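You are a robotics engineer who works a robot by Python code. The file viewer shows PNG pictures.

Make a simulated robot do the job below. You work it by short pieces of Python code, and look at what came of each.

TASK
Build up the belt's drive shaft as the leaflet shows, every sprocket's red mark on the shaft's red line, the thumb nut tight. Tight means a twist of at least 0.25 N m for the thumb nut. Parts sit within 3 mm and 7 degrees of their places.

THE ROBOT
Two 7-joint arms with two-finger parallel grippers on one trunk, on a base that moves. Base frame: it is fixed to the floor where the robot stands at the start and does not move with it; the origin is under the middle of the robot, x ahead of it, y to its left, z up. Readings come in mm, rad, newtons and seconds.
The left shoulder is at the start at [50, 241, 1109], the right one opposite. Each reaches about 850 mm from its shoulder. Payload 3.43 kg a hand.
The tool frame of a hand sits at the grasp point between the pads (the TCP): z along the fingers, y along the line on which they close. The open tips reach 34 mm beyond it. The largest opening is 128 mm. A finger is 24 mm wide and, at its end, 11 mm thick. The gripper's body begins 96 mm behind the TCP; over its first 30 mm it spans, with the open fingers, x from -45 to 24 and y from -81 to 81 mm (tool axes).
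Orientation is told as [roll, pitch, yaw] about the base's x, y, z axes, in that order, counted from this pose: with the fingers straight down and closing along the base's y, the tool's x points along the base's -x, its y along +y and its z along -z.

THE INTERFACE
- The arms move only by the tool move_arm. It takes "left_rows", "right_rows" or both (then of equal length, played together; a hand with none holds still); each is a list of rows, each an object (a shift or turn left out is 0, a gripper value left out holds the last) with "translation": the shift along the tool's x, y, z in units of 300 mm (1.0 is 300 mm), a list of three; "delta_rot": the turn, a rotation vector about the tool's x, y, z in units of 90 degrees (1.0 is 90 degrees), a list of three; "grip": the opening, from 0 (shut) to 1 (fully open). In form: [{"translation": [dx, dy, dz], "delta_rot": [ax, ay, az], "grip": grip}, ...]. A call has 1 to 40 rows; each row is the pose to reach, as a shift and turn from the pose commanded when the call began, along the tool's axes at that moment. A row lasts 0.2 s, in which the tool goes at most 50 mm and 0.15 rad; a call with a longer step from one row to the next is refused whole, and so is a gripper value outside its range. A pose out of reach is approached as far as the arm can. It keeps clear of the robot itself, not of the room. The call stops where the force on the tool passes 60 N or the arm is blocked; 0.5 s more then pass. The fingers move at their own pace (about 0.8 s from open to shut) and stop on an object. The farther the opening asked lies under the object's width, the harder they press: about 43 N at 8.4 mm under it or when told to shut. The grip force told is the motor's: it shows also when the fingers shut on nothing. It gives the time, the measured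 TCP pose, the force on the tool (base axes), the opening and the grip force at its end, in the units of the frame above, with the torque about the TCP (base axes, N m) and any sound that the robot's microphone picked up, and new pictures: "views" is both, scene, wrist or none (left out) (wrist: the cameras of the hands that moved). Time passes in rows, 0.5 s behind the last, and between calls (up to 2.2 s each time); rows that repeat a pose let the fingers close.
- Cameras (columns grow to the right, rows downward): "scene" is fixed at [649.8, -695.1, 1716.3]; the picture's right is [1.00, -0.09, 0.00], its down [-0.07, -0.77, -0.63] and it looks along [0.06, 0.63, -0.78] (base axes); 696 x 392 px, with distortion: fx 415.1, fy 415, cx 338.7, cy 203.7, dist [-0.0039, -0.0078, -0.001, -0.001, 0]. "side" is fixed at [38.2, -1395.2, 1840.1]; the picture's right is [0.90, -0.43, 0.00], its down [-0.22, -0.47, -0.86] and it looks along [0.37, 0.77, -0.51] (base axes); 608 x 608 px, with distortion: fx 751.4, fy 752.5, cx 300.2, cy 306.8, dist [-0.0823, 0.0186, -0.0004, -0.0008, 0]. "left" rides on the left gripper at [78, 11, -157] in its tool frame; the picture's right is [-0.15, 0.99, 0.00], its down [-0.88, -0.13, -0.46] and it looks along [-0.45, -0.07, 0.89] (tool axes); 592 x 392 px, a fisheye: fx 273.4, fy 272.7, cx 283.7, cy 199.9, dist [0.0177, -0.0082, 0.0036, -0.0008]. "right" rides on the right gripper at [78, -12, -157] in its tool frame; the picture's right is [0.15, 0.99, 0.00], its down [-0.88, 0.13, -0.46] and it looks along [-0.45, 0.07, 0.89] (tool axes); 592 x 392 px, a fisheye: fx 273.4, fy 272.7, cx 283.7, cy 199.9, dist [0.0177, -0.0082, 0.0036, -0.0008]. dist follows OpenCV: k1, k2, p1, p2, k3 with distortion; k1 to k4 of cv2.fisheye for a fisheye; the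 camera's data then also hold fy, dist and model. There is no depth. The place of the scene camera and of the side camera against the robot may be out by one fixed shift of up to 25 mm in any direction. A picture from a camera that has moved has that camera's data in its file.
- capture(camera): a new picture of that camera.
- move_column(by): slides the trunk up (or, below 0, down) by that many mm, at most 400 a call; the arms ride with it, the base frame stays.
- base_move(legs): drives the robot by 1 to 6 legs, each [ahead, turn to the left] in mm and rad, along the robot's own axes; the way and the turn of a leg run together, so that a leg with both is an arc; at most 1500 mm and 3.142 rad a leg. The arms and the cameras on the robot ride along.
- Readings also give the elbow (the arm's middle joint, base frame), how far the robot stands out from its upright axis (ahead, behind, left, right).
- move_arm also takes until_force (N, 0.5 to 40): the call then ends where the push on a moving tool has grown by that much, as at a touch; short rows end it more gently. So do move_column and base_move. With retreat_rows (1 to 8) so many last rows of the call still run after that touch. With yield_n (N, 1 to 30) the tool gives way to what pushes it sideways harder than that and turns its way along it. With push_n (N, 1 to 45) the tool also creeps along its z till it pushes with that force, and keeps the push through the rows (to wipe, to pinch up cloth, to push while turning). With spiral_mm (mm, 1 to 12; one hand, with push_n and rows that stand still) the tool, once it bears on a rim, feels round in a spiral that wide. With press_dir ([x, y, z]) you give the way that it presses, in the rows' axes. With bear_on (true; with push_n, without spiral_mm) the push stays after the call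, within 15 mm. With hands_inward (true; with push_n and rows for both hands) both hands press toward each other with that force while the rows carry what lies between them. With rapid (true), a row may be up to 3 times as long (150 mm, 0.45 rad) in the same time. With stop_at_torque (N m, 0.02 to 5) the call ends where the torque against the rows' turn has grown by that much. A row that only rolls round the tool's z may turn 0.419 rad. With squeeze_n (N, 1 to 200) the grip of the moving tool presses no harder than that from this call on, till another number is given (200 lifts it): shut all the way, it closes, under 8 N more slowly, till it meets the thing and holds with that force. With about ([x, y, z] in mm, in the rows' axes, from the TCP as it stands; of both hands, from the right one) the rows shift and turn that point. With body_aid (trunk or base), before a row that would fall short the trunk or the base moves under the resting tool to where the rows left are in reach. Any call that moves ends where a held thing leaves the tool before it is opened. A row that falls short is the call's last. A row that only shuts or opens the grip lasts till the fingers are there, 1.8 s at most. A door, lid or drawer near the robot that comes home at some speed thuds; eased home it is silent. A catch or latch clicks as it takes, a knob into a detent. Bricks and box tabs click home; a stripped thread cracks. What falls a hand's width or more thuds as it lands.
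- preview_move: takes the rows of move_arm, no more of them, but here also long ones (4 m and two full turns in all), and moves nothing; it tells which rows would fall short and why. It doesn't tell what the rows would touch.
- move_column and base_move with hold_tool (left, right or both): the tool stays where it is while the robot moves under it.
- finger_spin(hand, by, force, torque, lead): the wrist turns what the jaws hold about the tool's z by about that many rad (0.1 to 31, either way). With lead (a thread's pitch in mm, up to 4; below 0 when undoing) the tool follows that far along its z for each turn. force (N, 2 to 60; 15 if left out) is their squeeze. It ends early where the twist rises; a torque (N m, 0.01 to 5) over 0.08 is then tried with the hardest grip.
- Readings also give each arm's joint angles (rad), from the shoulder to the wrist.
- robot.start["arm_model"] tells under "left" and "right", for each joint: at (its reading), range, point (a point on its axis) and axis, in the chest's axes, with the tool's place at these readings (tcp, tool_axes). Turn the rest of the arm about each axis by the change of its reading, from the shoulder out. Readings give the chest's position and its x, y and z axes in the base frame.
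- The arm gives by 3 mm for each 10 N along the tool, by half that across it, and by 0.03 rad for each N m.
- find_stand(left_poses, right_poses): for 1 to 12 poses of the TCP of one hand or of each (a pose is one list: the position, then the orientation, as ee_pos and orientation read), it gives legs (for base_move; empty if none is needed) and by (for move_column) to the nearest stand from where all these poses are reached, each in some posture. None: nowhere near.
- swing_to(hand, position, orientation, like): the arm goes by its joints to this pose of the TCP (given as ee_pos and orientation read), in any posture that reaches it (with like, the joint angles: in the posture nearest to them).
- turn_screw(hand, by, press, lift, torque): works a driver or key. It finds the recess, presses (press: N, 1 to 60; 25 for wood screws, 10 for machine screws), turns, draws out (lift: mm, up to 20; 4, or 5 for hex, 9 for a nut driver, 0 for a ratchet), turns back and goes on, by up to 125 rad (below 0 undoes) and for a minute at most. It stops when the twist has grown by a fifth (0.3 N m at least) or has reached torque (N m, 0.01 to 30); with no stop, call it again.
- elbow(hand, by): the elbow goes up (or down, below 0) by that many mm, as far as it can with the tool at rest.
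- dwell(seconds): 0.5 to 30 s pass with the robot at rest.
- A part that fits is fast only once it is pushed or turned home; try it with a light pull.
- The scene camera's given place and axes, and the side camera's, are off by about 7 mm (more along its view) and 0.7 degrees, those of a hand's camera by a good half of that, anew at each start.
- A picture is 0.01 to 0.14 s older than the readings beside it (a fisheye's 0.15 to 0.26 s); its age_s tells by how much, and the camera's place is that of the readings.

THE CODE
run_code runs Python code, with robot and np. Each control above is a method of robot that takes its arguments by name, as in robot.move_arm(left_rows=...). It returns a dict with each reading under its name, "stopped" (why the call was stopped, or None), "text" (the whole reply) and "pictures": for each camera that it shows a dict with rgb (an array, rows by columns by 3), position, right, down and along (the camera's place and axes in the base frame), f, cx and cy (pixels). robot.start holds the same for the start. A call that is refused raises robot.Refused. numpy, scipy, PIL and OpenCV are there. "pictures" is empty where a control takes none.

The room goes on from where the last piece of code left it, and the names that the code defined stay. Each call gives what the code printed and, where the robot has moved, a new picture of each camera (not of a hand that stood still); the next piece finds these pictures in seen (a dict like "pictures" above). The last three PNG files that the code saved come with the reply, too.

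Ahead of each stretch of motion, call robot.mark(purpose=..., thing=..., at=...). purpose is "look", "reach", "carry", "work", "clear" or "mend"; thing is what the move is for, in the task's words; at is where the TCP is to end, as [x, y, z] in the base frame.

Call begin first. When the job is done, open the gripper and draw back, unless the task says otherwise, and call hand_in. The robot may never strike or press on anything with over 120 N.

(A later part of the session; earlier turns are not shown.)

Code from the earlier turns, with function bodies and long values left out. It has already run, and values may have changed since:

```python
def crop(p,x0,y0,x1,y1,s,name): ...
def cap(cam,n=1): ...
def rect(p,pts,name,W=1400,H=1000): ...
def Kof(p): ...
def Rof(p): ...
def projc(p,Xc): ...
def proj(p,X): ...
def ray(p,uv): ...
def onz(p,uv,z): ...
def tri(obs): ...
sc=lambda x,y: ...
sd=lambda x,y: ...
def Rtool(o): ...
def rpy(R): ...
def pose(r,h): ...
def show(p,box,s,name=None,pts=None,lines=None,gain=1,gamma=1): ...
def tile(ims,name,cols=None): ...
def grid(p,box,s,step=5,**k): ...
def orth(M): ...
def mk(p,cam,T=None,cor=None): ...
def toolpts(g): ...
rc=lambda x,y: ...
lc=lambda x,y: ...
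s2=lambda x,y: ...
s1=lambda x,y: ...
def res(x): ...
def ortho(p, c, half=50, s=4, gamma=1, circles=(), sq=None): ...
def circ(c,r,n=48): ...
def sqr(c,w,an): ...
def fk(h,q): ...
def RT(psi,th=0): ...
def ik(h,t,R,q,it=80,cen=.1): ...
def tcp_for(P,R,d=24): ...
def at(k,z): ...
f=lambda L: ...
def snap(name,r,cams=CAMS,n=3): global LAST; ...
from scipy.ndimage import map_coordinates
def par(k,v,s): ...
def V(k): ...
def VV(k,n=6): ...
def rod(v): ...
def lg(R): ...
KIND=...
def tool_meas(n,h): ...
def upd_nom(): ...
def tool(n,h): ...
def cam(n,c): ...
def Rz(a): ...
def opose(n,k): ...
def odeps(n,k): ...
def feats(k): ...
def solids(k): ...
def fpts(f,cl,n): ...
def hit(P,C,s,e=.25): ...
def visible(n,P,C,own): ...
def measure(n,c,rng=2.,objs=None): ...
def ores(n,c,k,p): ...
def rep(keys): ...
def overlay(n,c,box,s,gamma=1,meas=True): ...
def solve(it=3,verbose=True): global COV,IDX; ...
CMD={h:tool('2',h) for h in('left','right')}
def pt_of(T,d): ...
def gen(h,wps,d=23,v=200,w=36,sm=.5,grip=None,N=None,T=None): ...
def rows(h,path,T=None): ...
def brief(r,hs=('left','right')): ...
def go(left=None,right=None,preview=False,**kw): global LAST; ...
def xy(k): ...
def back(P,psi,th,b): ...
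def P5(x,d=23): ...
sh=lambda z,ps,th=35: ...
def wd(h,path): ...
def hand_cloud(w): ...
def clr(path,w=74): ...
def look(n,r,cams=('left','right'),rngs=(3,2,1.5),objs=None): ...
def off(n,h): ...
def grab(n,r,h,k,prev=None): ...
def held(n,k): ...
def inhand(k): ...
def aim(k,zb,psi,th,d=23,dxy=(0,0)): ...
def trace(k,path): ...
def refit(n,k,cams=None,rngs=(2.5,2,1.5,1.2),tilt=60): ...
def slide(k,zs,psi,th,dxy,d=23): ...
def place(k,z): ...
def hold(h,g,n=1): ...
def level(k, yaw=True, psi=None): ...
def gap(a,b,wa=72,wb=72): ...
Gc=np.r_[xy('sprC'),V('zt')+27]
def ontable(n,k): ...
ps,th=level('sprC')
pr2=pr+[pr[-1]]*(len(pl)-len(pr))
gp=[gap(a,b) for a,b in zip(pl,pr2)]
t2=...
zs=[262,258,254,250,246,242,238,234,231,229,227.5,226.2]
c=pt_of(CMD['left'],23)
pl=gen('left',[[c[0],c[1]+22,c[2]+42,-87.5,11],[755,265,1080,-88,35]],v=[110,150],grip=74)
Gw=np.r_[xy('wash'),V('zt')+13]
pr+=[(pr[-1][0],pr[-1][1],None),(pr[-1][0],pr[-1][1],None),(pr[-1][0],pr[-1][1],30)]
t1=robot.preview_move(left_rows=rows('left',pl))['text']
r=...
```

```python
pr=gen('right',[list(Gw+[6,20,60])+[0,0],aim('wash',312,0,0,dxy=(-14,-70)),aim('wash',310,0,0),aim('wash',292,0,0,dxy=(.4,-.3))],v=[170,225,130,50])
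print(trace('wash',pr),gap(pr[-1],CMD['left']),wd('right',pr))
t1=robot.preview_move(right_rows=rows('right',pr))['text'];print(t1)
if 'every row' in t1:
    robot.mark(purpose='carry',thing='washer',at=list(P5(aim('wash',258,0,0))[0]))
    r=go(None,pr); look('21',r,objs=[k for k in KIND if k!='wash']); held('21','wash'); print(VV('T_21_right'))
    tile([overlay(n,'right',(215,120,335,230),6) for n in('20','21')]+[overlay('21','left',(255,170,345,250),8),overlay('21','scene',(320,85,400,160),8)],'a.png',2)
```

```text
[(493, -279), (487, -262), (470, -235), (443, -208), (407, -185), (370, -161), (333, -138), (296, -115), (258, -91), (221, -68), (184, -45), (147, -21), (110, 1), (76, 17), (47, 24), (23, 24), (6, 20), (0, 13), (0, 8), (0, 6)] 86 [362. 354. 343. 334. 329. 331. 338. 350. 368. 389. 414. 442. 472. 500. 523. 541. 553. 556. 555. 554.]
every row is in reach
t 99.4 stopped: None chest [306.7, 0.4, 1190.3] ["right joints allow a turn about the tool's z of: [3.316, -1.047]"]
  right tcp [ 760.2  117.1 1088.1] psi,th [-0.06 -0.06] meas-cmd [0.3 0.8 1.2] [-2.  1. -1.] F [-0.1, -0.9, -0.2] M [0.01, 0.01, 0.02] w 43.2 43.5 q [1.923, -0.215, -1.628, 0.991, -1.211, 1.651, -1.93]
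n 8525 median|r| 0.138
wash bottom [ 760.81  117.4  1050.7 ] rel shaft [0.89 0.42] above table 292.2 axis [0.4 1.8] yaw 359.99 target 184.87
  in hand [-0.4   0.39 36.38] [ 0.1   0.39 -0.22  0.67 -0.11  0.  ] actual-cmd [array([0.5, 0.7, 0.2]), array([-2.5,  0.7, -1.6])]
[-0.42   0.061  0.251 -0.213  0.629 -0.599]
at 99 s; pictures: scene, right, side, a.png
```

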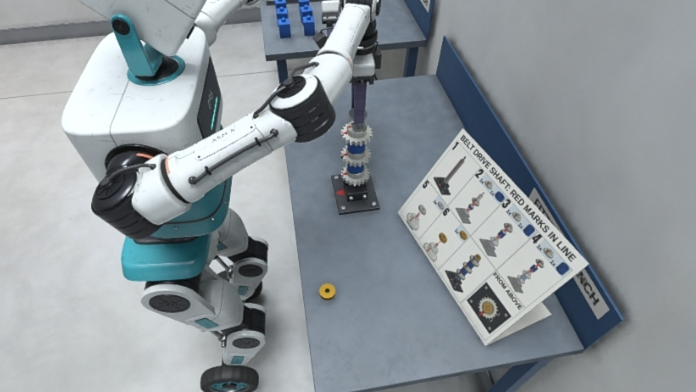

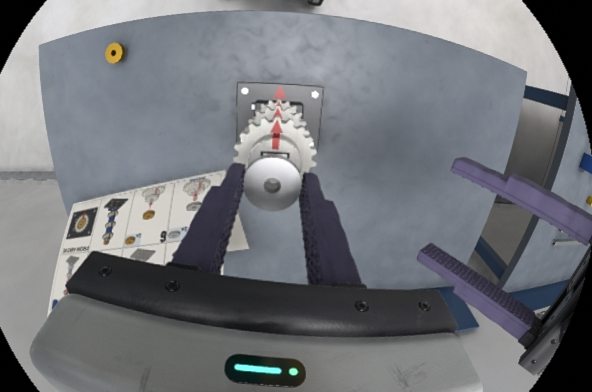

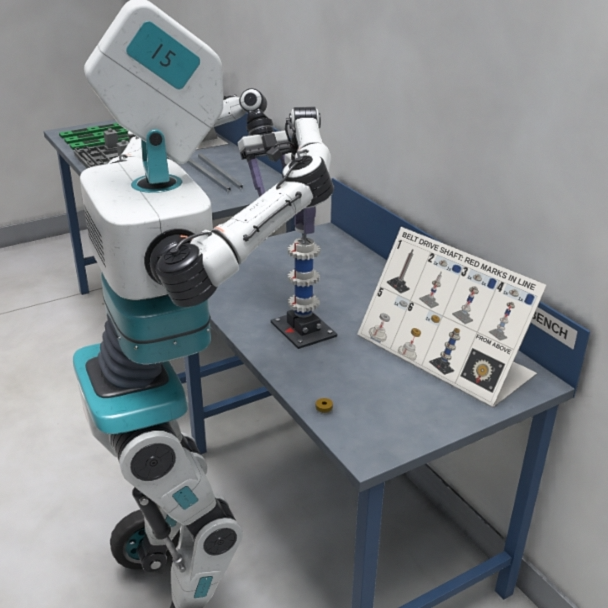

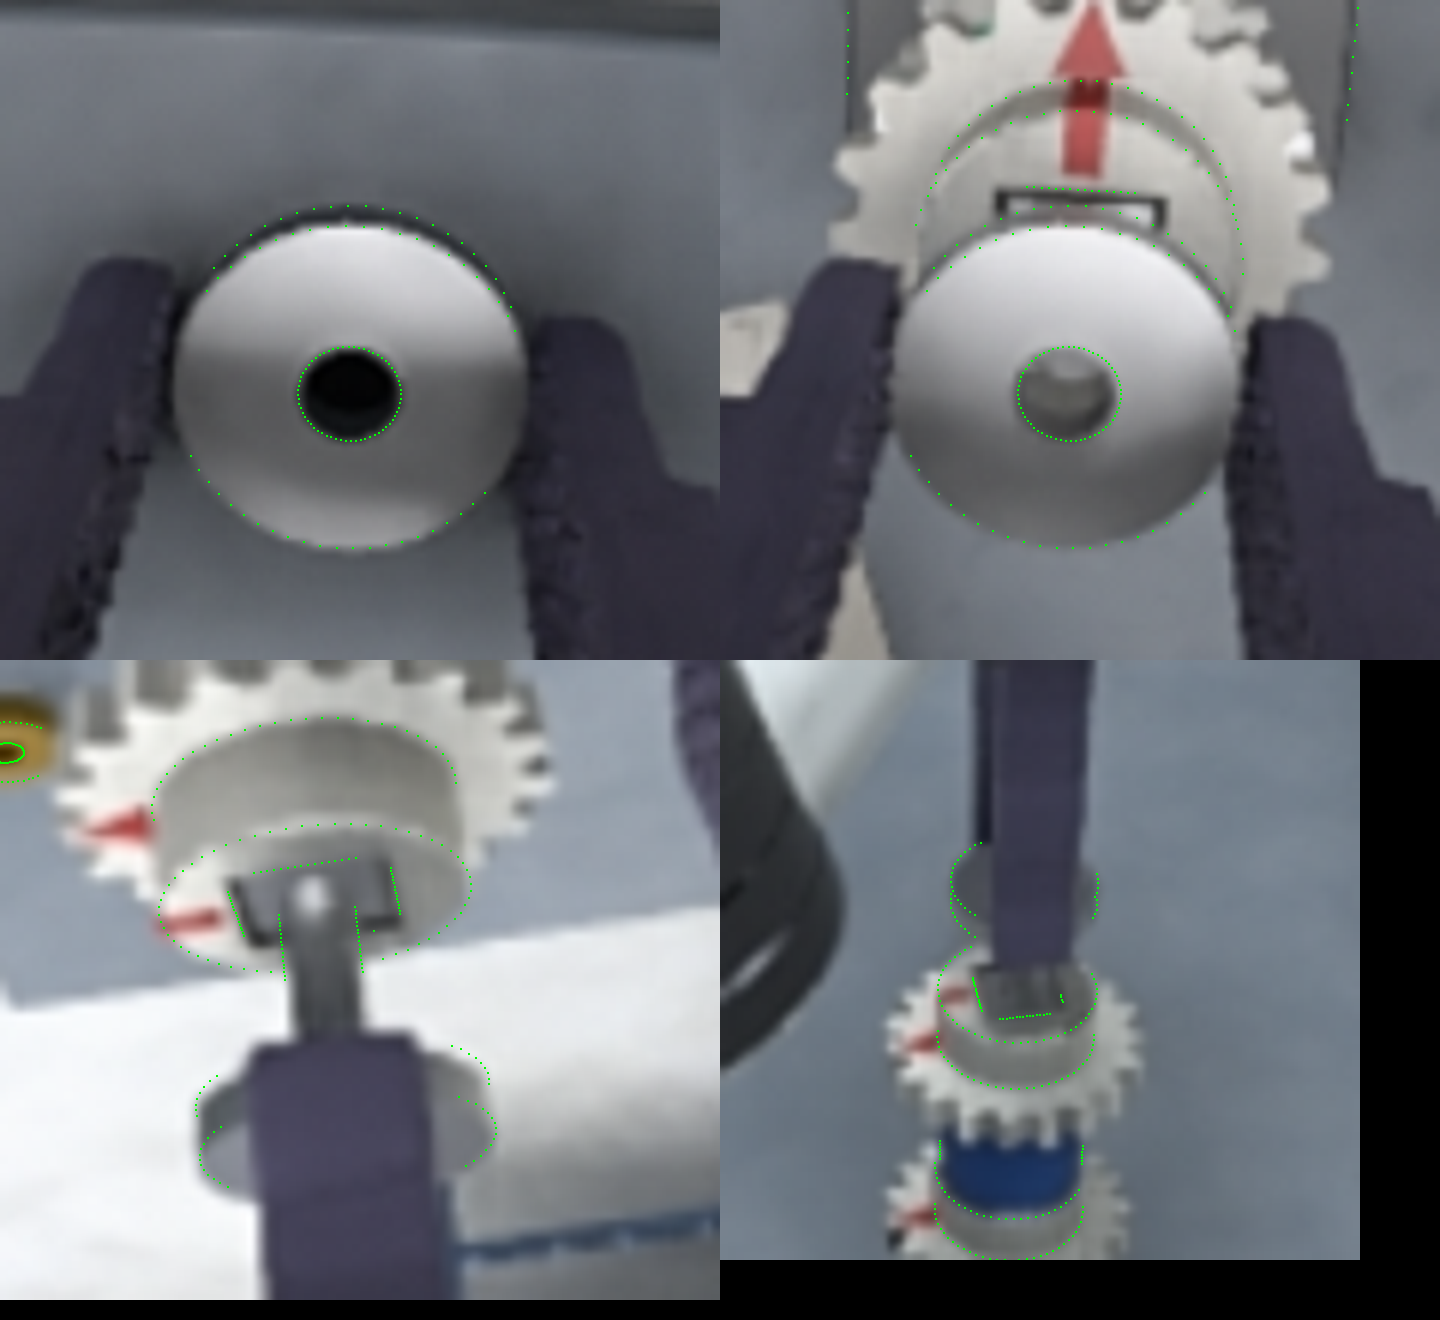

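```python
zs=[290,288,286,284,281.5,278,274,270,266,263,260.5,258.8,257.3]
r=go(None,slide('wash',zs,0,0,(-.4,-.6)),until_force=6)
look('22',r,objs=[k for k in KIND if k!='wash']); held('22','wash')
tile([overlay('22','right',(215,120,335,230),6),overlay('22','left',(255,160,345,240),8)],'a.png',2)
# facets of the thumb nut
ims=[ortho(cam(n,'right'),np.r_[xy('nut'),V('zt')+V('n_h')],26,10) for n in('3','7','20')]
tile(ims,'b.png')
for n in('3','7','20'):
    p=cam(n,'right'); a=np.radians(np.arange(0,360,2)); rr=np.arange(16,24,.1)
    P=np.r_[xy('nut'),V('zt')+V('n_h')]+np.stack([np.cos(a)[:,None]*rr,np.sin(a)[:,None]*rr,0*a[:,None]*rr],-1).reshape(-1,3)
    uv=proj(p,P); I=map_coordinates(p['rgb'][...,0].astype(float),[uv[:,1],uv[:,0]],order=3).reshape(len(a),-1)
    re=rr[np.argmax(-np.gradient(I,axis=1),1)]; ok=np.abs(re-19.5)<1.2
    print(n,[(m,round(abs(z),2),round(np.degrees(np.angle(z))/m,1)) for m in(10,12,14,16) for z in[2*np.mean(((re-re[ok].mean())*np.exp(1j*m*a))[ok])]])
rep(['nut_x','nut_y','n_ro','n_ri','n_h','t_h','t_r','t_t'])
tile([show(cam('11','right'),(55,105,120,170),10),show(cam('6','left'),(120,215,165,260),14)],'c.png')
```

```text
t 102.3 stopped: None chest [306.5, 0.4, 1190.3] ["right joints allow a turn about the tool's z of: [3.665, -1.047]"]
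  right tcp [ 758.6  116.6 1053.5] psi,th [-0.11 -0.06] meas-cmd [-0.5  0.6  1.3] [ 0.  1. -2.] F [0.5, 0.6, 1.4] M [0.05, -0.03, 0.0] w 43.2 43.1 q [1.871, -0.197, -1.66, 1.052, -1.244, 1.592, -1.901]
n 8774 median|r| 0.139
wash bottom [ 759.8   117.02 1017.29] rel shaft [-0.05  0.08] above table 258.8 axis [0.9 0.6] yaw 359.98 target 184.85
  in hand [-0.42  0.37 36.36] [ 0.08  0.37 -0.25  0.67 -0.09  0.  ] actual-cmd [array([0.3, 0.7, 1.5]), array([-1.2,  1.1, -1.7])]
3 [(10, np.float64(0.08), np.float64(-11.9)), (12, np.float64(0.23), np.float64(2.5)), (14, np.float64(0.08), np.float64(9.4)), (16, np.float64(0.07), np.float64(3.8))]
7 [(10, np.float64(0.01), np.float64(6.2)), (12, np.float64(0.26), np.float64(2.0)), (14, np.float64(0.01), np.float64(0.1)), (16, np.float64(0.02), np.float64(-3.8))]
20 [(10, np.float64(0.09), np.float64(17.7)), (12, np.float64(0.21), np.float64(0.2)), (14, np.float64(0.12), np.float64(-7.3)), (16, np.float64(0.12), np.float64(-8.4))]
nut_x 658.97(0.19); nut_y -205.98(0.17); n_ro 19.43(0.04); n_ri 6.31(0.05); n_h 17.18(0.11); t_h 286.19(0.26); t_r 6.11(0.08); t_t 4.98(0.09)
at 102 s; pictures: scene, right, side, a.png, b.png, c.png
```

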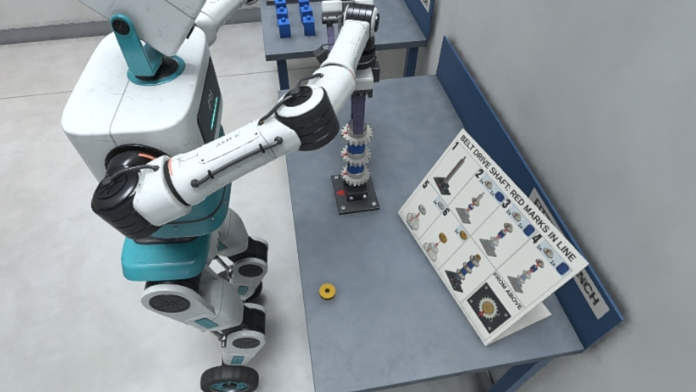

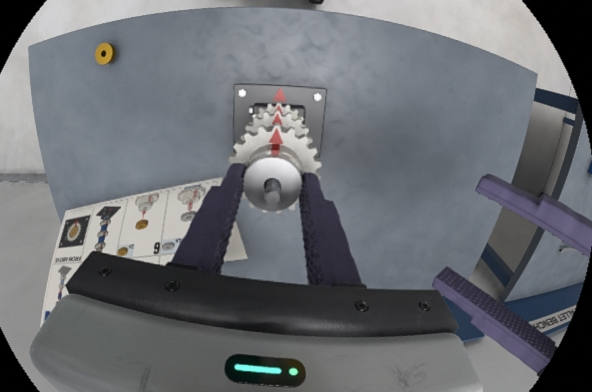

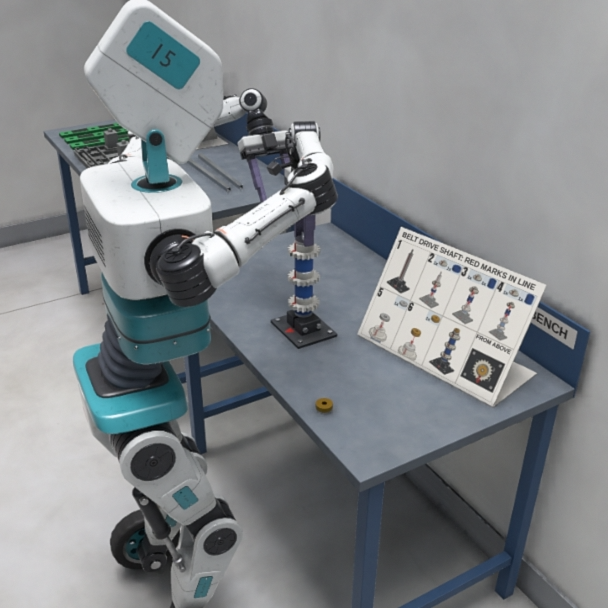

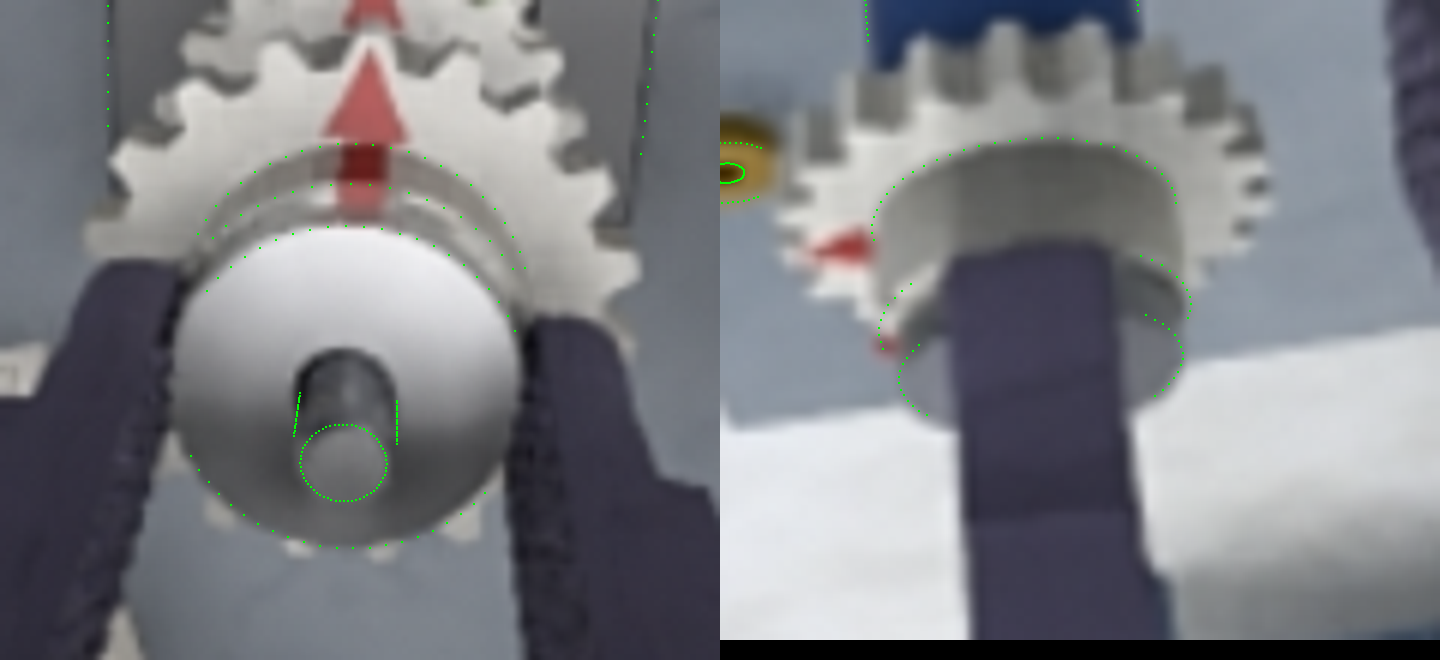

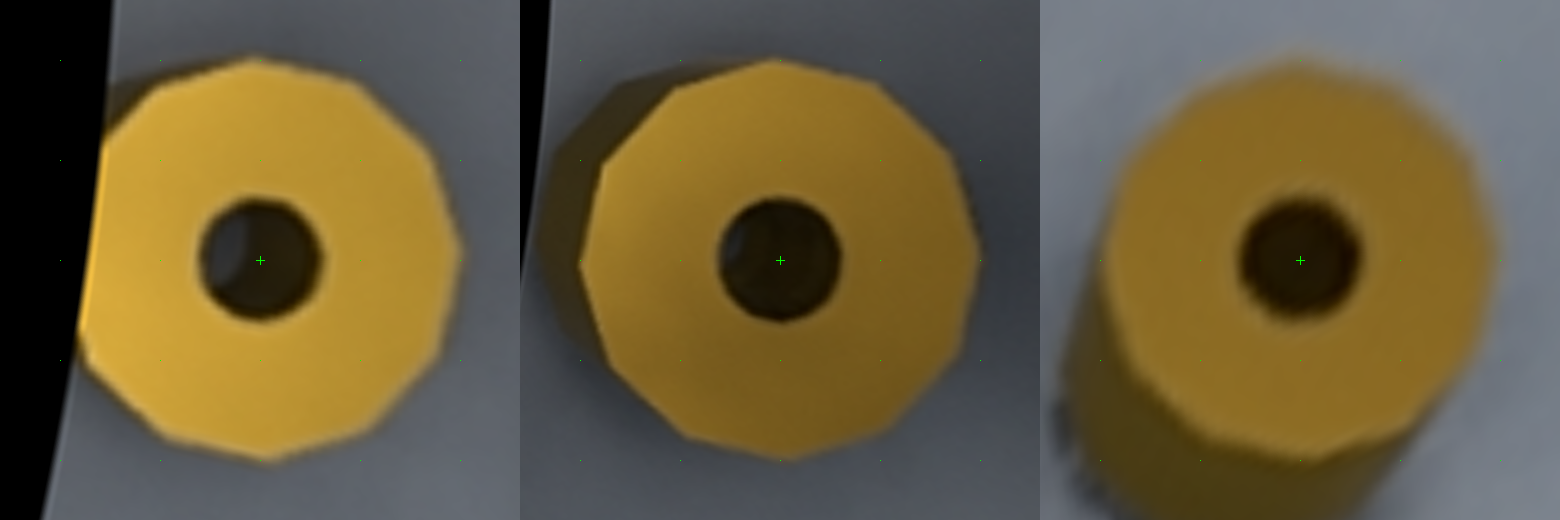

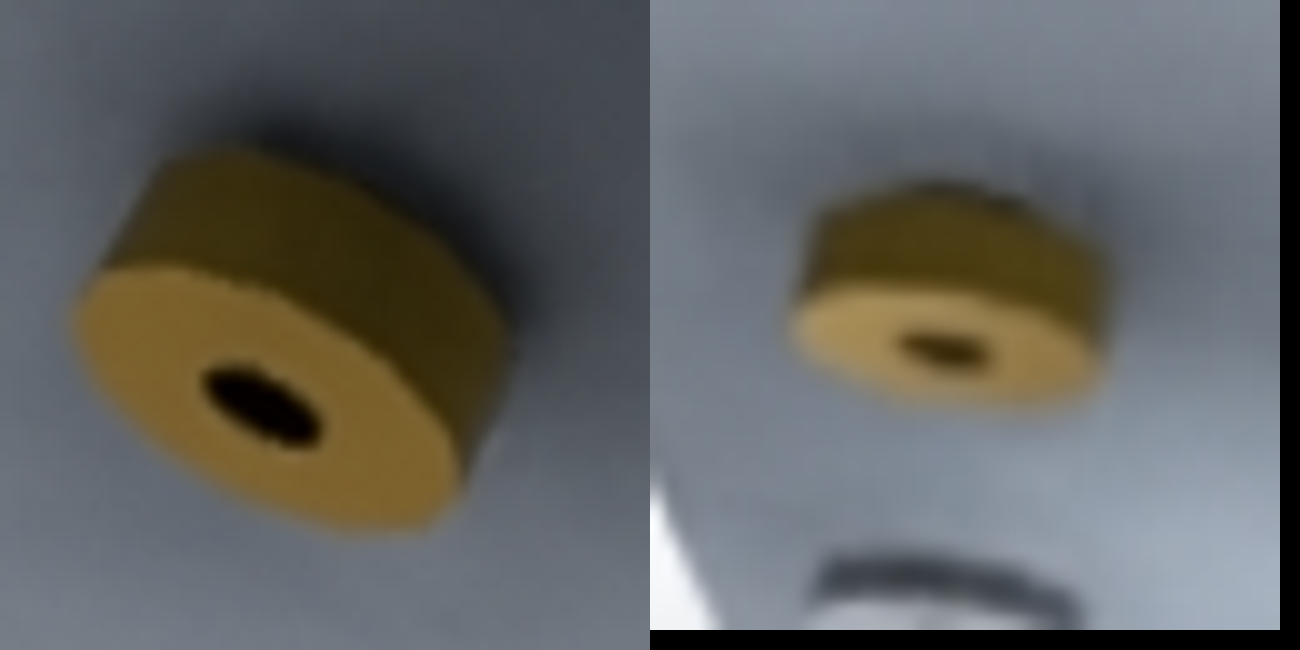

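```python
Gn=np.r_[xy('nut'),V('zt')+14.6]
c=pt_of(CMD['right'],23)
pr=gen('right',[[c[0]-14,c[1]-4,c[2]+36,0,0],[c[0]-42,c[1]-72,c[2]+30,4,0],list(Gn+[1,4,48])+[16.5,0],list(Gn+[0,-.8,0])+[16.5,0]],v=[100,170,220,80],grip=62)
pr+=[(pr[-1][0],pr[-1][1],None),(pr[-1][0],pr[-1][1],24)]
print(clr(pr,62),[(P[0]+P[1][:,2]*34-np.r_[xy('shaft'),V('zt')]).round() for P in pr[:10]])
t1=robot.preview_move(right_rows=rows('right',pr+[P5(x) for x in[list(Gn+[5,25,80])+[20,0],list(Gn+[50,120,200])+[32,0],list(Gn+[90,260,310])+[44,0],sh(1085,48,0),sh(1055,48,0)]]))['text'];print(t1)
if 'every row' in t1:
    robot.mark(purpose='clear',thing='washer',at=list(pr[3][0]))
    r=go(None,hold('right',62)); place('wash',258.3)
    robot.mark(purpose='reach',thing='thumb nut',at=list(pr[-1][0]))
    r=go(None,pr); grab('23',r,'right','nut'); ontable('23','nut')
    for rng in(2.5,1.5): measure('23','left',rng); solve()
    held('23','nut'); held('23','wash')
    tile([overlay('23','right',(215,120,335,230),6),overlay('23','left',(255,160,345,240),8)],'a.png',2)
```

```text
[ 30.  29.  21.  14.  29.  56.  86.  89. 101. 127. 158. 189. 218. 235. 242. 243. 244. 245. 245. 245.] [array([ -2.,  -1., 263.]), array([ -6.,  -3., 274.]), array([-14., -10., 286.]), array([-24., -29., 292.]), array([-36., -57., 288.]), array([-45., -88., 272.]), array([ -53., -118.,  246.]), array([ -60., -149.,  217.]), array([ -67., -179.,  187.]), array([ -74., -209.,  158.])]
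every row is in reach
t 103.0 stopped: None chest [306.6, 0.4, 1190.2] ['left_mean force: [-0.05, 0.05, -0.1]', 'right_mean force: [-0.12, -0.06, 1.26]', "right joints allow a turn about the tool's z of: [3.665, -1.047]"]
  right tcp [ 758.7  117.2 1052.2] psi,th [-0.11 -0.06] meas-cmd [-0.4  1.2  0. ] [-2.  1. -2.] F [0.3, 0.1, 0.5] M [-0.02, -0.01, -0.02] w 62.6 0.0 q [1.869, -0.195, -1.662, 1.054, -1.244, 1.59, -1.899]
t 107.6 stopped: None chest [307.2, -0.3, 1190.9] ['left_mean force: [0.16, 0.03, -0.15]', 'right_mean force: [0.01, -0.11, -0.24]', "right joints allow a turn about the tool's z of: [5.236, -0.873]"]
  right tcp [ 658.5 -206.6  796.7] psi,th [16.33 -0.11] meas-cmd [-0.5  0.2  0.6] [-0.6  1.9 -3. ] F [0.2, -0.1, 0.3] M [0.01, -0.01, -0.05] w 38.0 42.9 q [1.517, 0.841, -2.079, 2.08, -1.894, 1.119, -2.103]
n 8812 median|r| 0.140
nut bottom [ 658.74 -206.7   758.62] rel shaft [-101.09 -323.63] above table 0.1 axis [-3.1 -0.8] yaw 360.00 target 184.86
  in hand [ 0.13 -0.29 37.71] [ 0.42 -0.29 -0.09  0.06 -3.18  0.  ] actual-cmd [array([-0.1,  0.4,  0.2]), array([-1. ,  1.5, -2.4])]
n 8966 median|r| 0.141
n 8964 median|r| 0.141
nut bottom [ 658.72 -206.7   758.57] rel shaft [-101.1  -323.62] above table 0.0 axis [-0.2 -0. ] yaw 0.00 target 184.85
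  in hand [ 0.15 -0.29 37.72] [ 0.44 -0.29 -0.08  0.03 -0.21 -0.  ] actual-cmd [array([-0.1,  0.4,  0.2]), array([-1. ,  1.6, -2.4])]
wash bottom [ 759.57  116.95 1017.29] rel shaft [-0.24  0.04] above table 258.7 axis [0. 0.] yaw 184.85 target 184.85
at 108 s; pictures: scene, right, side, a.png
```

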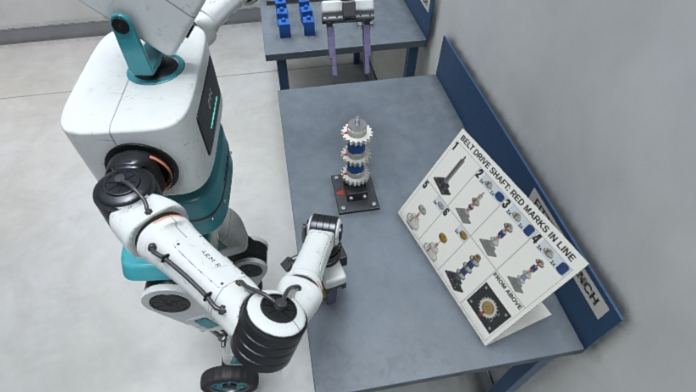

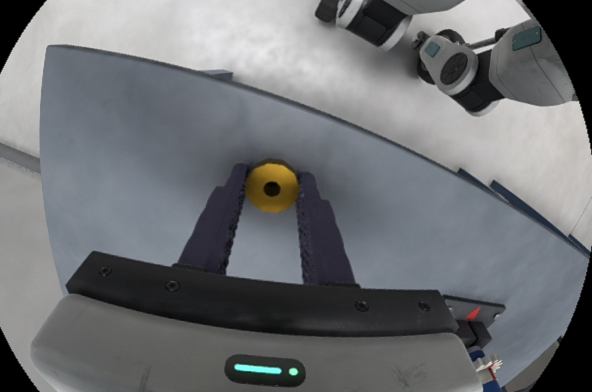

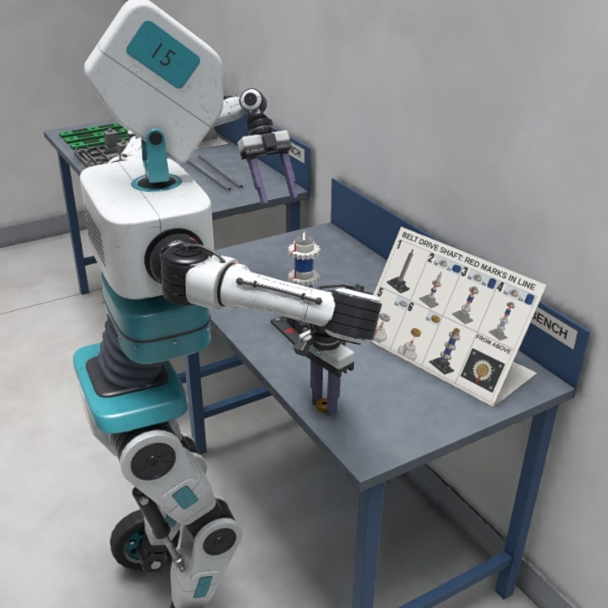

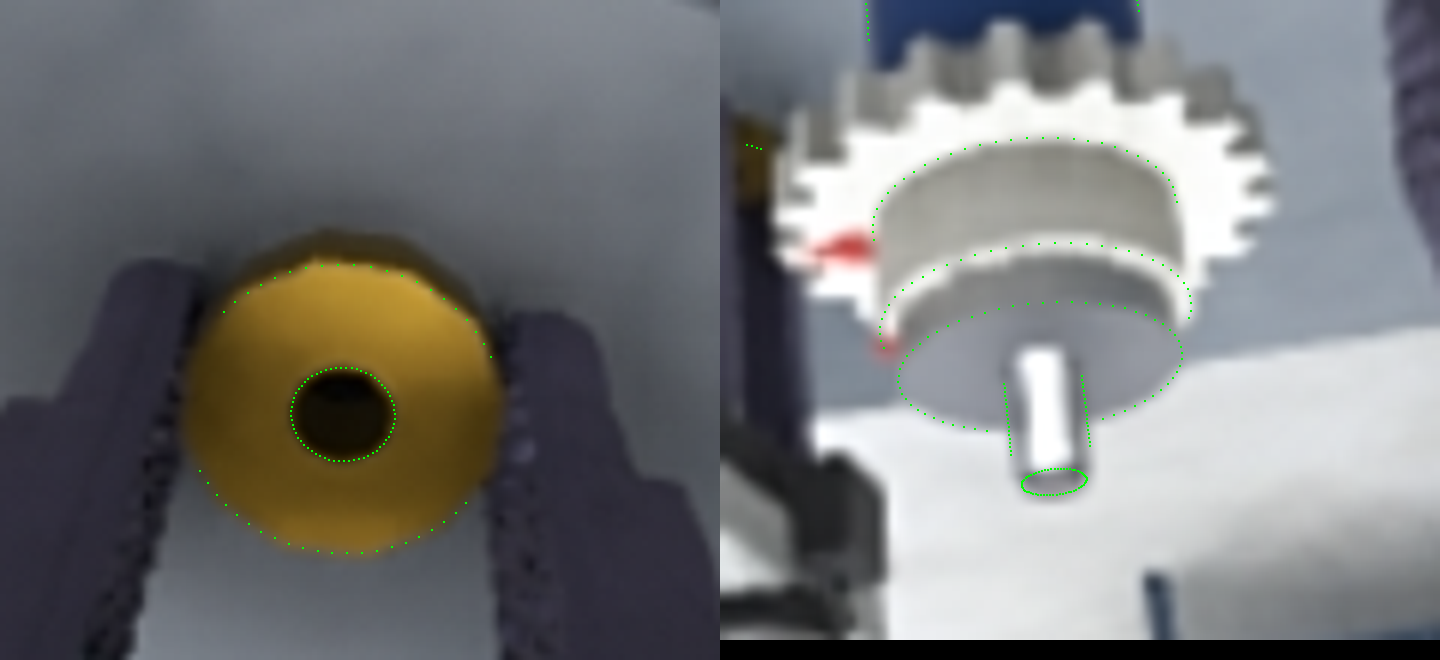

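```python
pr=gen('right',[list(Gn+[6,14,60])+[19,0],aim('nut',312,43,0,dxy=(-20,-66)),aim('nut',310,48,0),aim('nut',291,48,0,dxy=(-.2,-.6))],v=[170,225,130,50])
print(trace('nut',pr),gap(pr[-1],CMD['left']))
spin=[P5(aim('nut',284,48-a,0)) for a in range(0,331,22)]
print([gap(s,CMD['left']) for s in spin])
print(robot.preview_move(right_rows=rows('right',pr+spin))['text'],len(pr))
t1=robot.preview_move(right_rows=rows('right',pr))['text'];print(t1)
if 'every row' in t1:
    robot.mark(purpose='carry',thing='thumb nut',at=list(P5(aim('nut',284,48,0))[0]))
    r=go(None,pr); look('24',r,objs=[k for k in KIND if k!='nut']); held('24','nut'); print(VV('T_24_right'))
    tile([overlay(n,'right',(215,120,335,230),6) for n in('23','24')]+[overlay('24','left',(255,170,345,250),8),overlay('24','scene',(320,85,400,160),8)],'a.png',2)
```

```text
[(337, -279), (332, -260), (317, -230), (294, -198), (263, -166), (231, -135), (200, -104), (168, -72), (136, -41), (105, -10), (74, 12), (47, 23), (22, 24), (6, 19), (0, 12), (0, 6), (0, 4)] 85
[85, 82, 85, 86, 77, 63, 65, 62, 71, 86, 86, 85, 83, 94, 113, 108]
right hand would fall short: row 28, 29, 30, 31, 32, 33 (row 28: joint 7 at its end (1 is at the shoulder); short by 2.0 mm and 2.147 rad; another posture of the arm reaches the last pose; with body_aid the robot looks for a place from which the rows are in reach) 17
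every row is in reach
t 111.3 stopped: None chest [305.4, -1.0, 1189.9] ["right joints allow a turn about the tool's z of: [3.665, -0.175]"]
  right tcp [ 758.7  116.6 1088.6] psi,th [47.9  -0.06] meas-cmd [-0.8 -0.   1.3] [ 1.3  2.9 -1.8] F [-0.8, -0.8, -1.2] M [-0.03, -0.01, -0.01] w 38.0 42.5 q [1.906, -0.204, -1.595, 1.002, -1.241, 1.669, -2.759]
n 9148 median|r| 0.141
nut bottom [ 759.41  116.25 1050.03] rel shaft [-0.4  -0.62] above table 291.4 axis [ 1.7 -3.9] yaw 31.50 target 184.85
  in hand [ 0.14 -0.29 37.7 ] [ 0.44 -0.29 -0.1   0.03 -0.25 -0.  ] actual-cmd [array([-0.1, -0.1,  0.4]), array([ 2. ,  2.6, -2.3])]
[-0.465  0.273  0.018  0.04   0.463 -0.028]
at 111 s; pictures: scene, right, side, a.png
```

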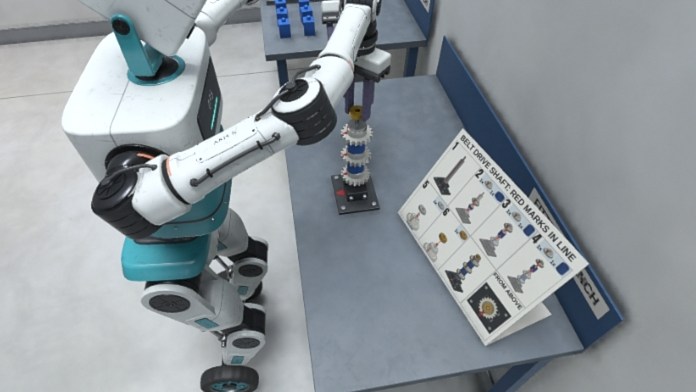

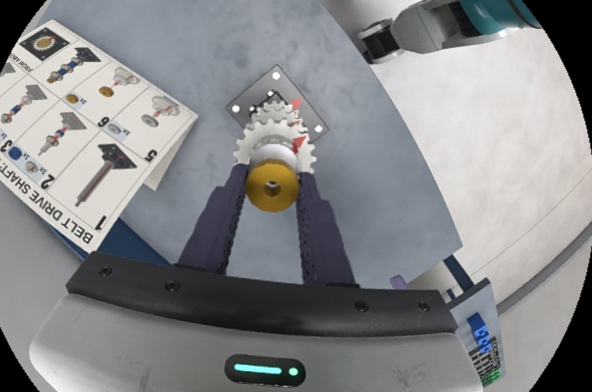

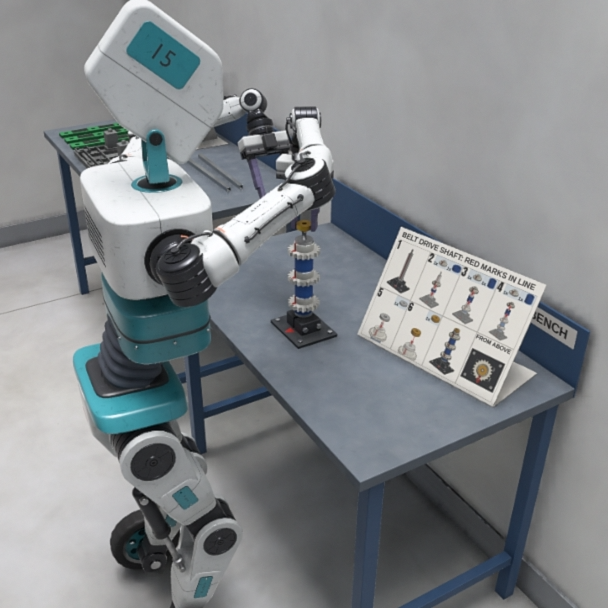

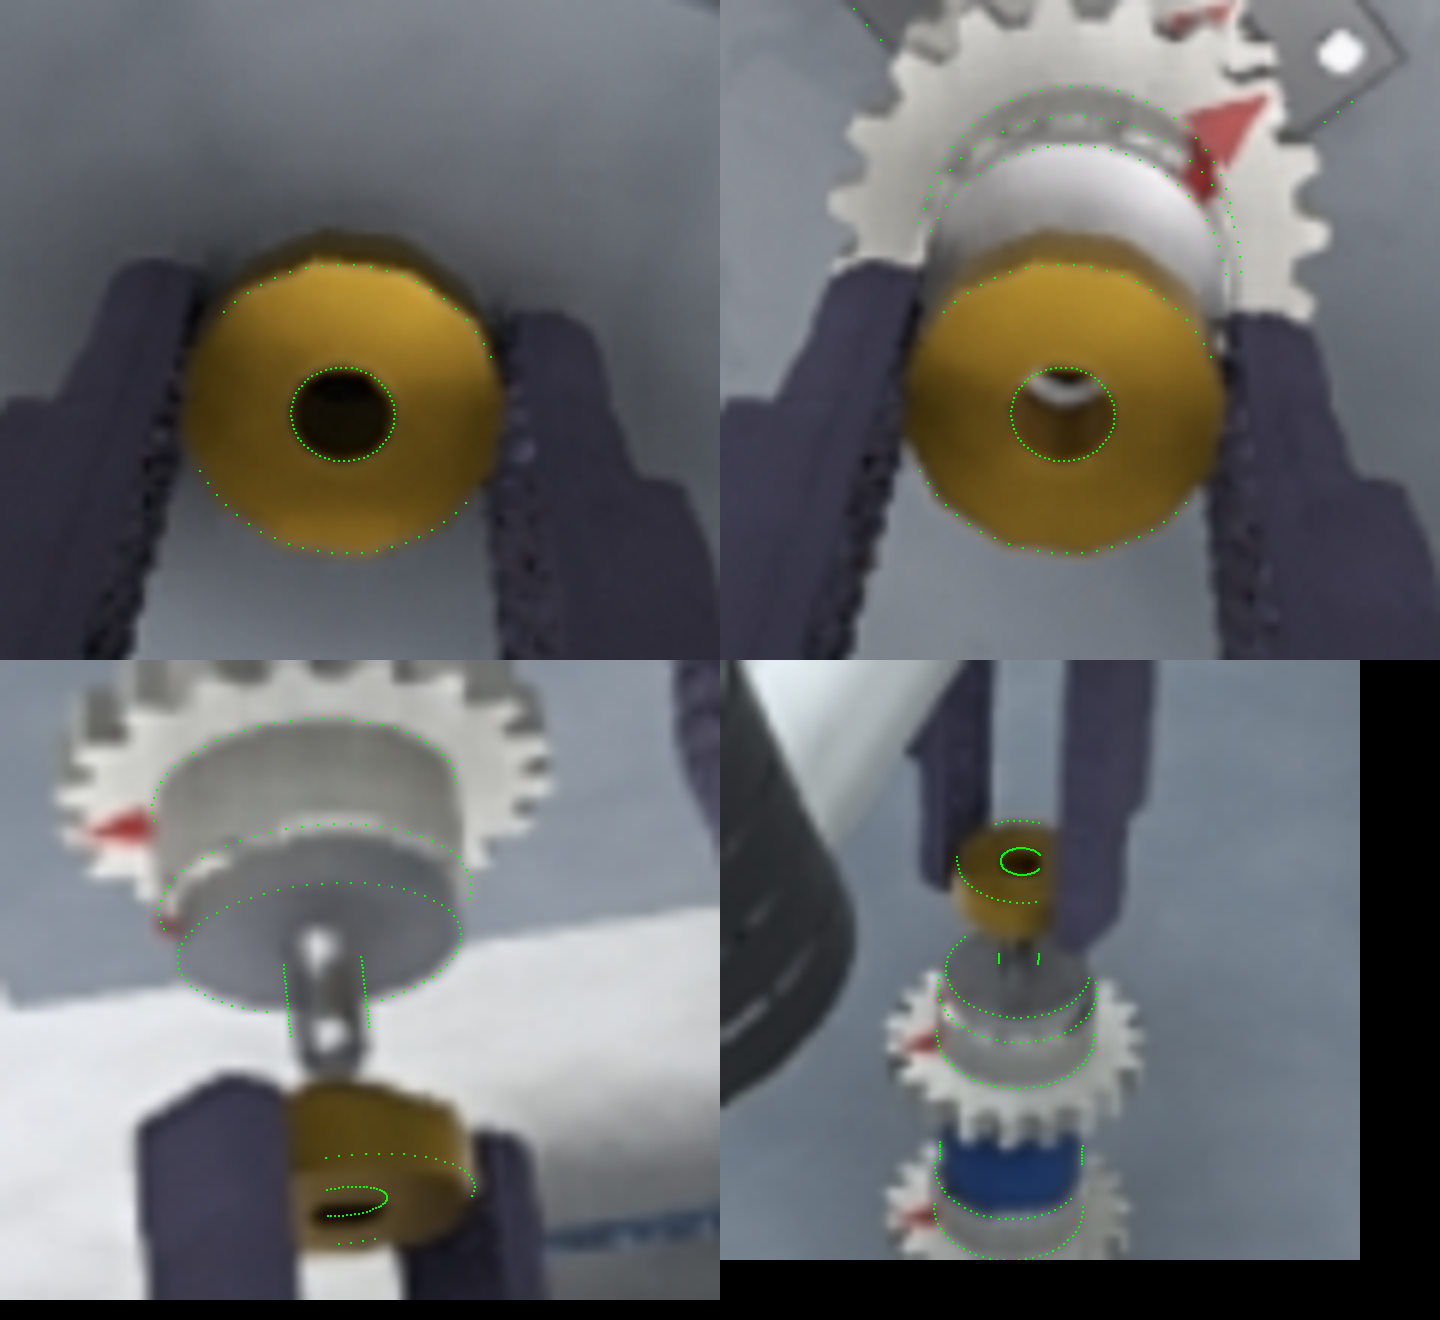

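```python
zs=list(np.arange(289.5,272,-1.5))
r=go(None,slide('nut',zs,48,0,(.1,-.2)),until_force=4)
look('25',r,objs=[k for k in KIND if k!='nut']); held('25','nut'); print(VV('T_25_right'))
tile([overlay(n,'right',(215,120,335,230),6) for n in('24','25')]+[overlay('25','left',(255,170,345,250),8),overlay('25','side',(270,200,340,270),9)],'a.png',2)
```

```text
t 114.1 stopped: None chest [305.4, -0.5, 1189.8] ["right joints allow a turn about the tool's z of: [3.84, -0.175]"]
  right tcp [ 760.5  117.5 1069.4] psi,th [48.01  0.11] meas-cmd [0.7 0.5 0.1] [4.8 2.4 0.2] F [-0.7, 2.4, 0.0] M [-0.24, -0.15, -0.03] w 38.0 43.1 q [1.876, -0.201, -1.613, 1.025, -1.258, 1.635, -2.747]
n 9312 median|r| 0.141
nut bottom [ 760.17  117.37 1031.02] rel shaft [0.38 0.52] above table 272.4 axis [ 2.3 -6.1] yaw 31.60 target 184.85
  in hand [ 0.15 -0.29 37.68] [ 0.44 -0.29 -0.12  0.02 -0.21 -0.  ] actual-cmd [array([ 0.4,  0.5, -0.6]), array([ 4.3,  3.2, -0.6])]
[ 0.118 -0.153 -0.112  0.079 -0.125 -0.01 ]
at 114 s; pictures: scene, right, side, a.png
```

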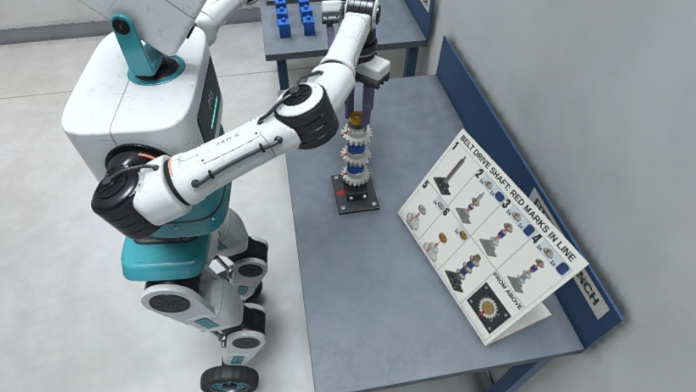

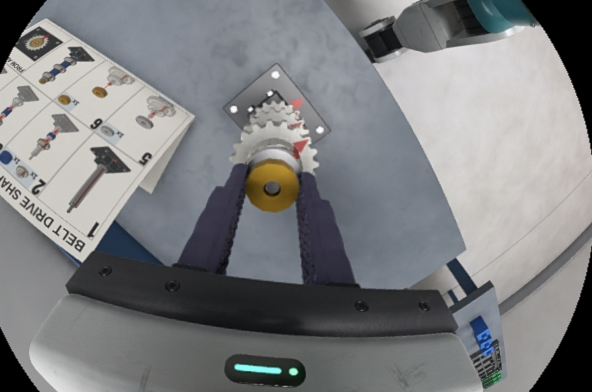

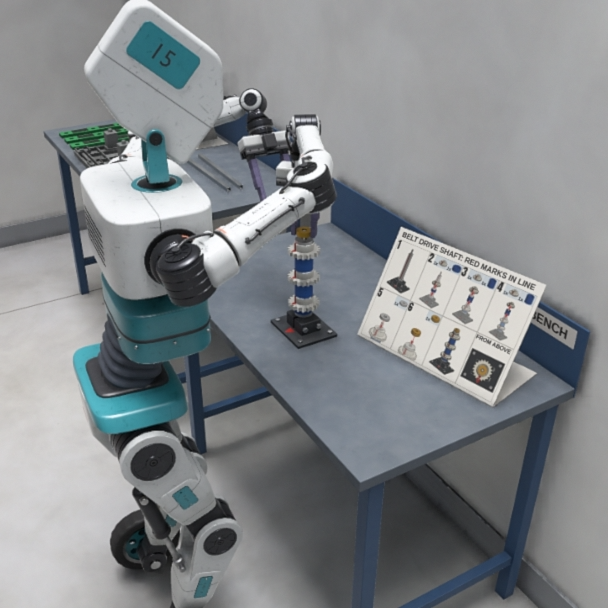

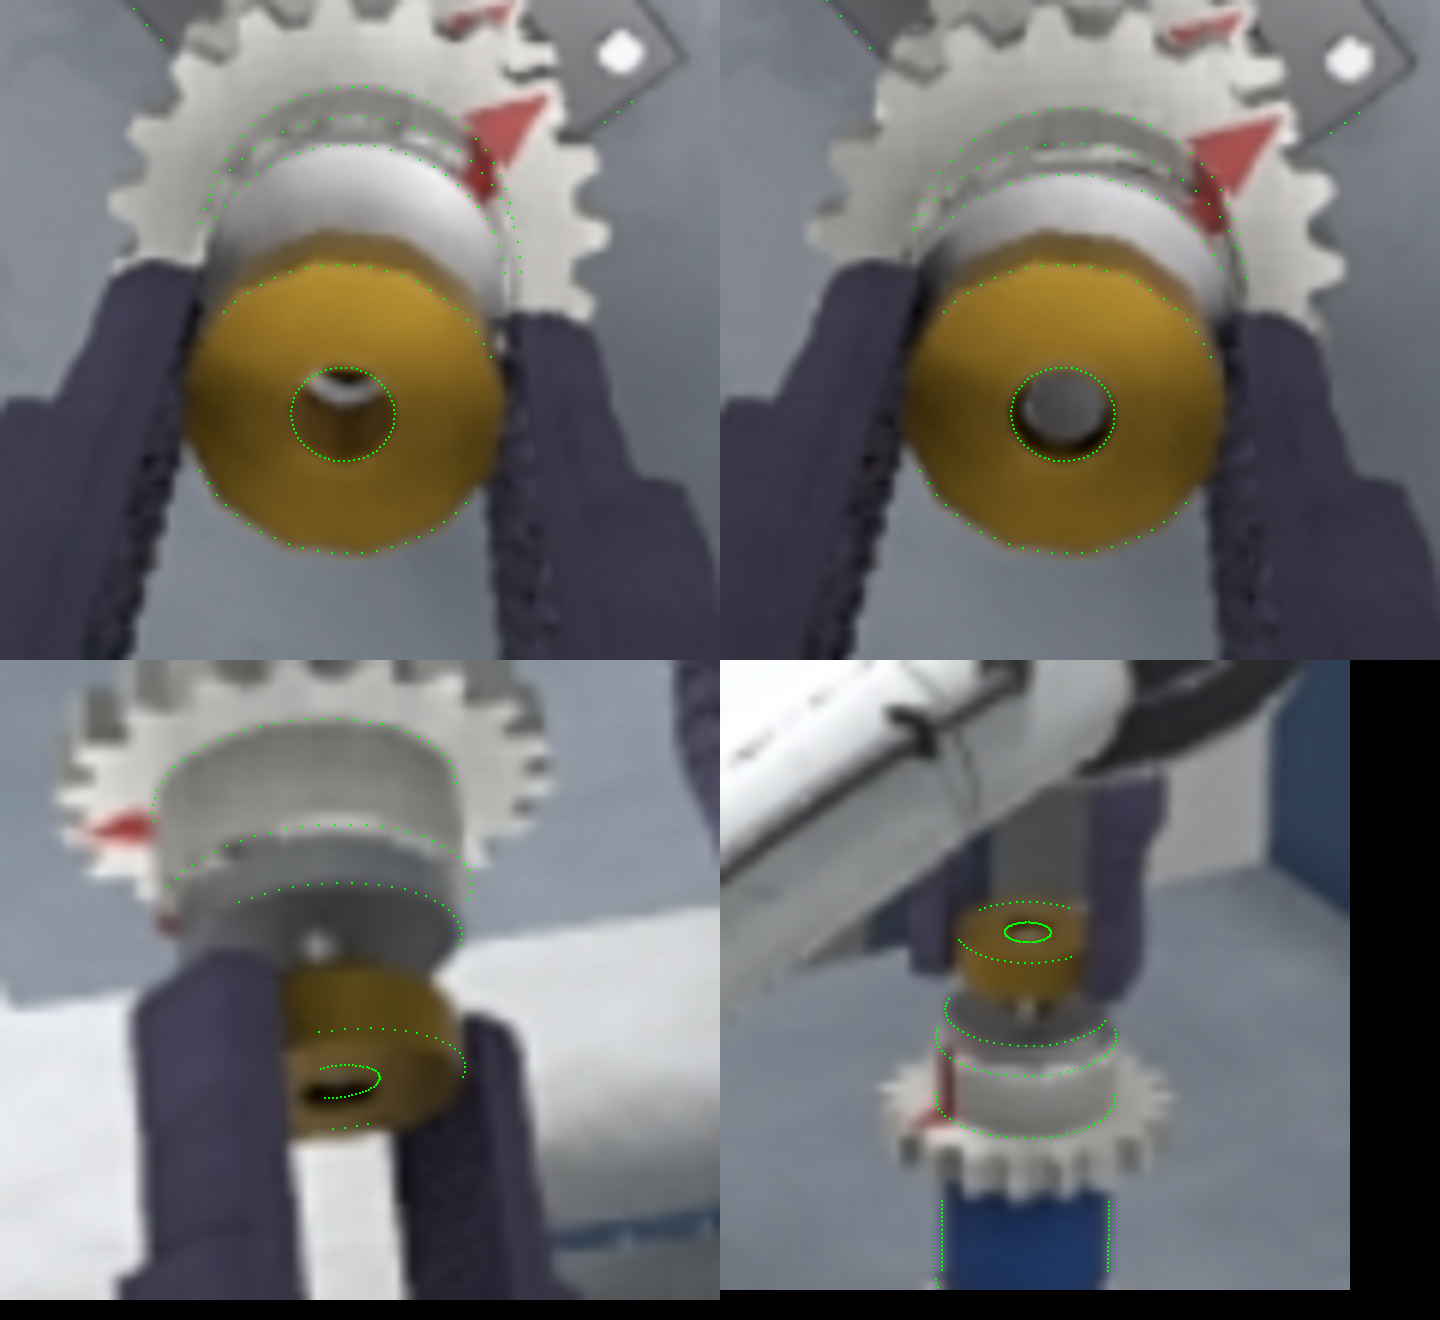

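```python
robot.mark(purpose='work',thing='thumb nut',at=list(P5(aim('nut',266.5,0,0))[0]))
def turn(a,step=.3,lead=0,pre=0,post=0,**kw):
    global LAST
    n=int(np.ceil(abs(a)/step)); A=[0]*pre+[a*i/n for i in range(1,n+1)]+[a]*post
    r=robot.move_arm(right_rows=[{'translation':[0,0,lead*x/2/np.pi/300],'delta_rot':[0,0,x/(np.pi/2)]} for x in A],**kw)
    CMD['right']=pose(r,'right'); brief(r,['right']); LAST=r; return r
r=turn(3.1,pre=3,push_n=5,stop_at_torque=.3)
look('26',r,objs=[k for k in KIND if k!='nut']); held('26','nut'); print(VV('T_26_right'))
tile([overlay(n,'right',(215,120,335,230),6) for n in('25','26')]+[overlay(n,'left',(255,170,345,250),8) for n in('25','26')],'a.png',2)
```

```text
t 117.4 stopped: None chest [305.1, -0.9, 1189.8] ["right joints allow a turn about the tool's z of: [1.396, -3.316]"]
  right tcp [ 760.1  117.2 1069.5] psi,th [-129.55   -0.06] meas-cmd [0. 0. 0.] [0. 0. 0.] F [-0.5, 1.1, 3.7] M [-0.03, -0.02, 0.06] w 38.0 42.9 q [2.011, -0.225, -1.831, 1.025, -1.021, 1.511, 0.295]
n 9482 median|r| 0.142
nut bottom [ 759.83  117.13 1031.31] rel shaft [0.03 0.25] above table 272.6 axis [-1.8  3.7] yaw 214.11 target 184.85
  in hand [ 0.09 -0.27 37.61] [ 0.38 -0.27 -0.19  0.   -0.23 -0.  ] actual-cmd [array([-0.2, -0.2, -0.6]), array([-1.4, -0.5,  0.3])]
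[-0.298 -0.655  0.218 -0.169  0.094  0.036]
at 117 s; pictures: scene, right, side, a.png
```

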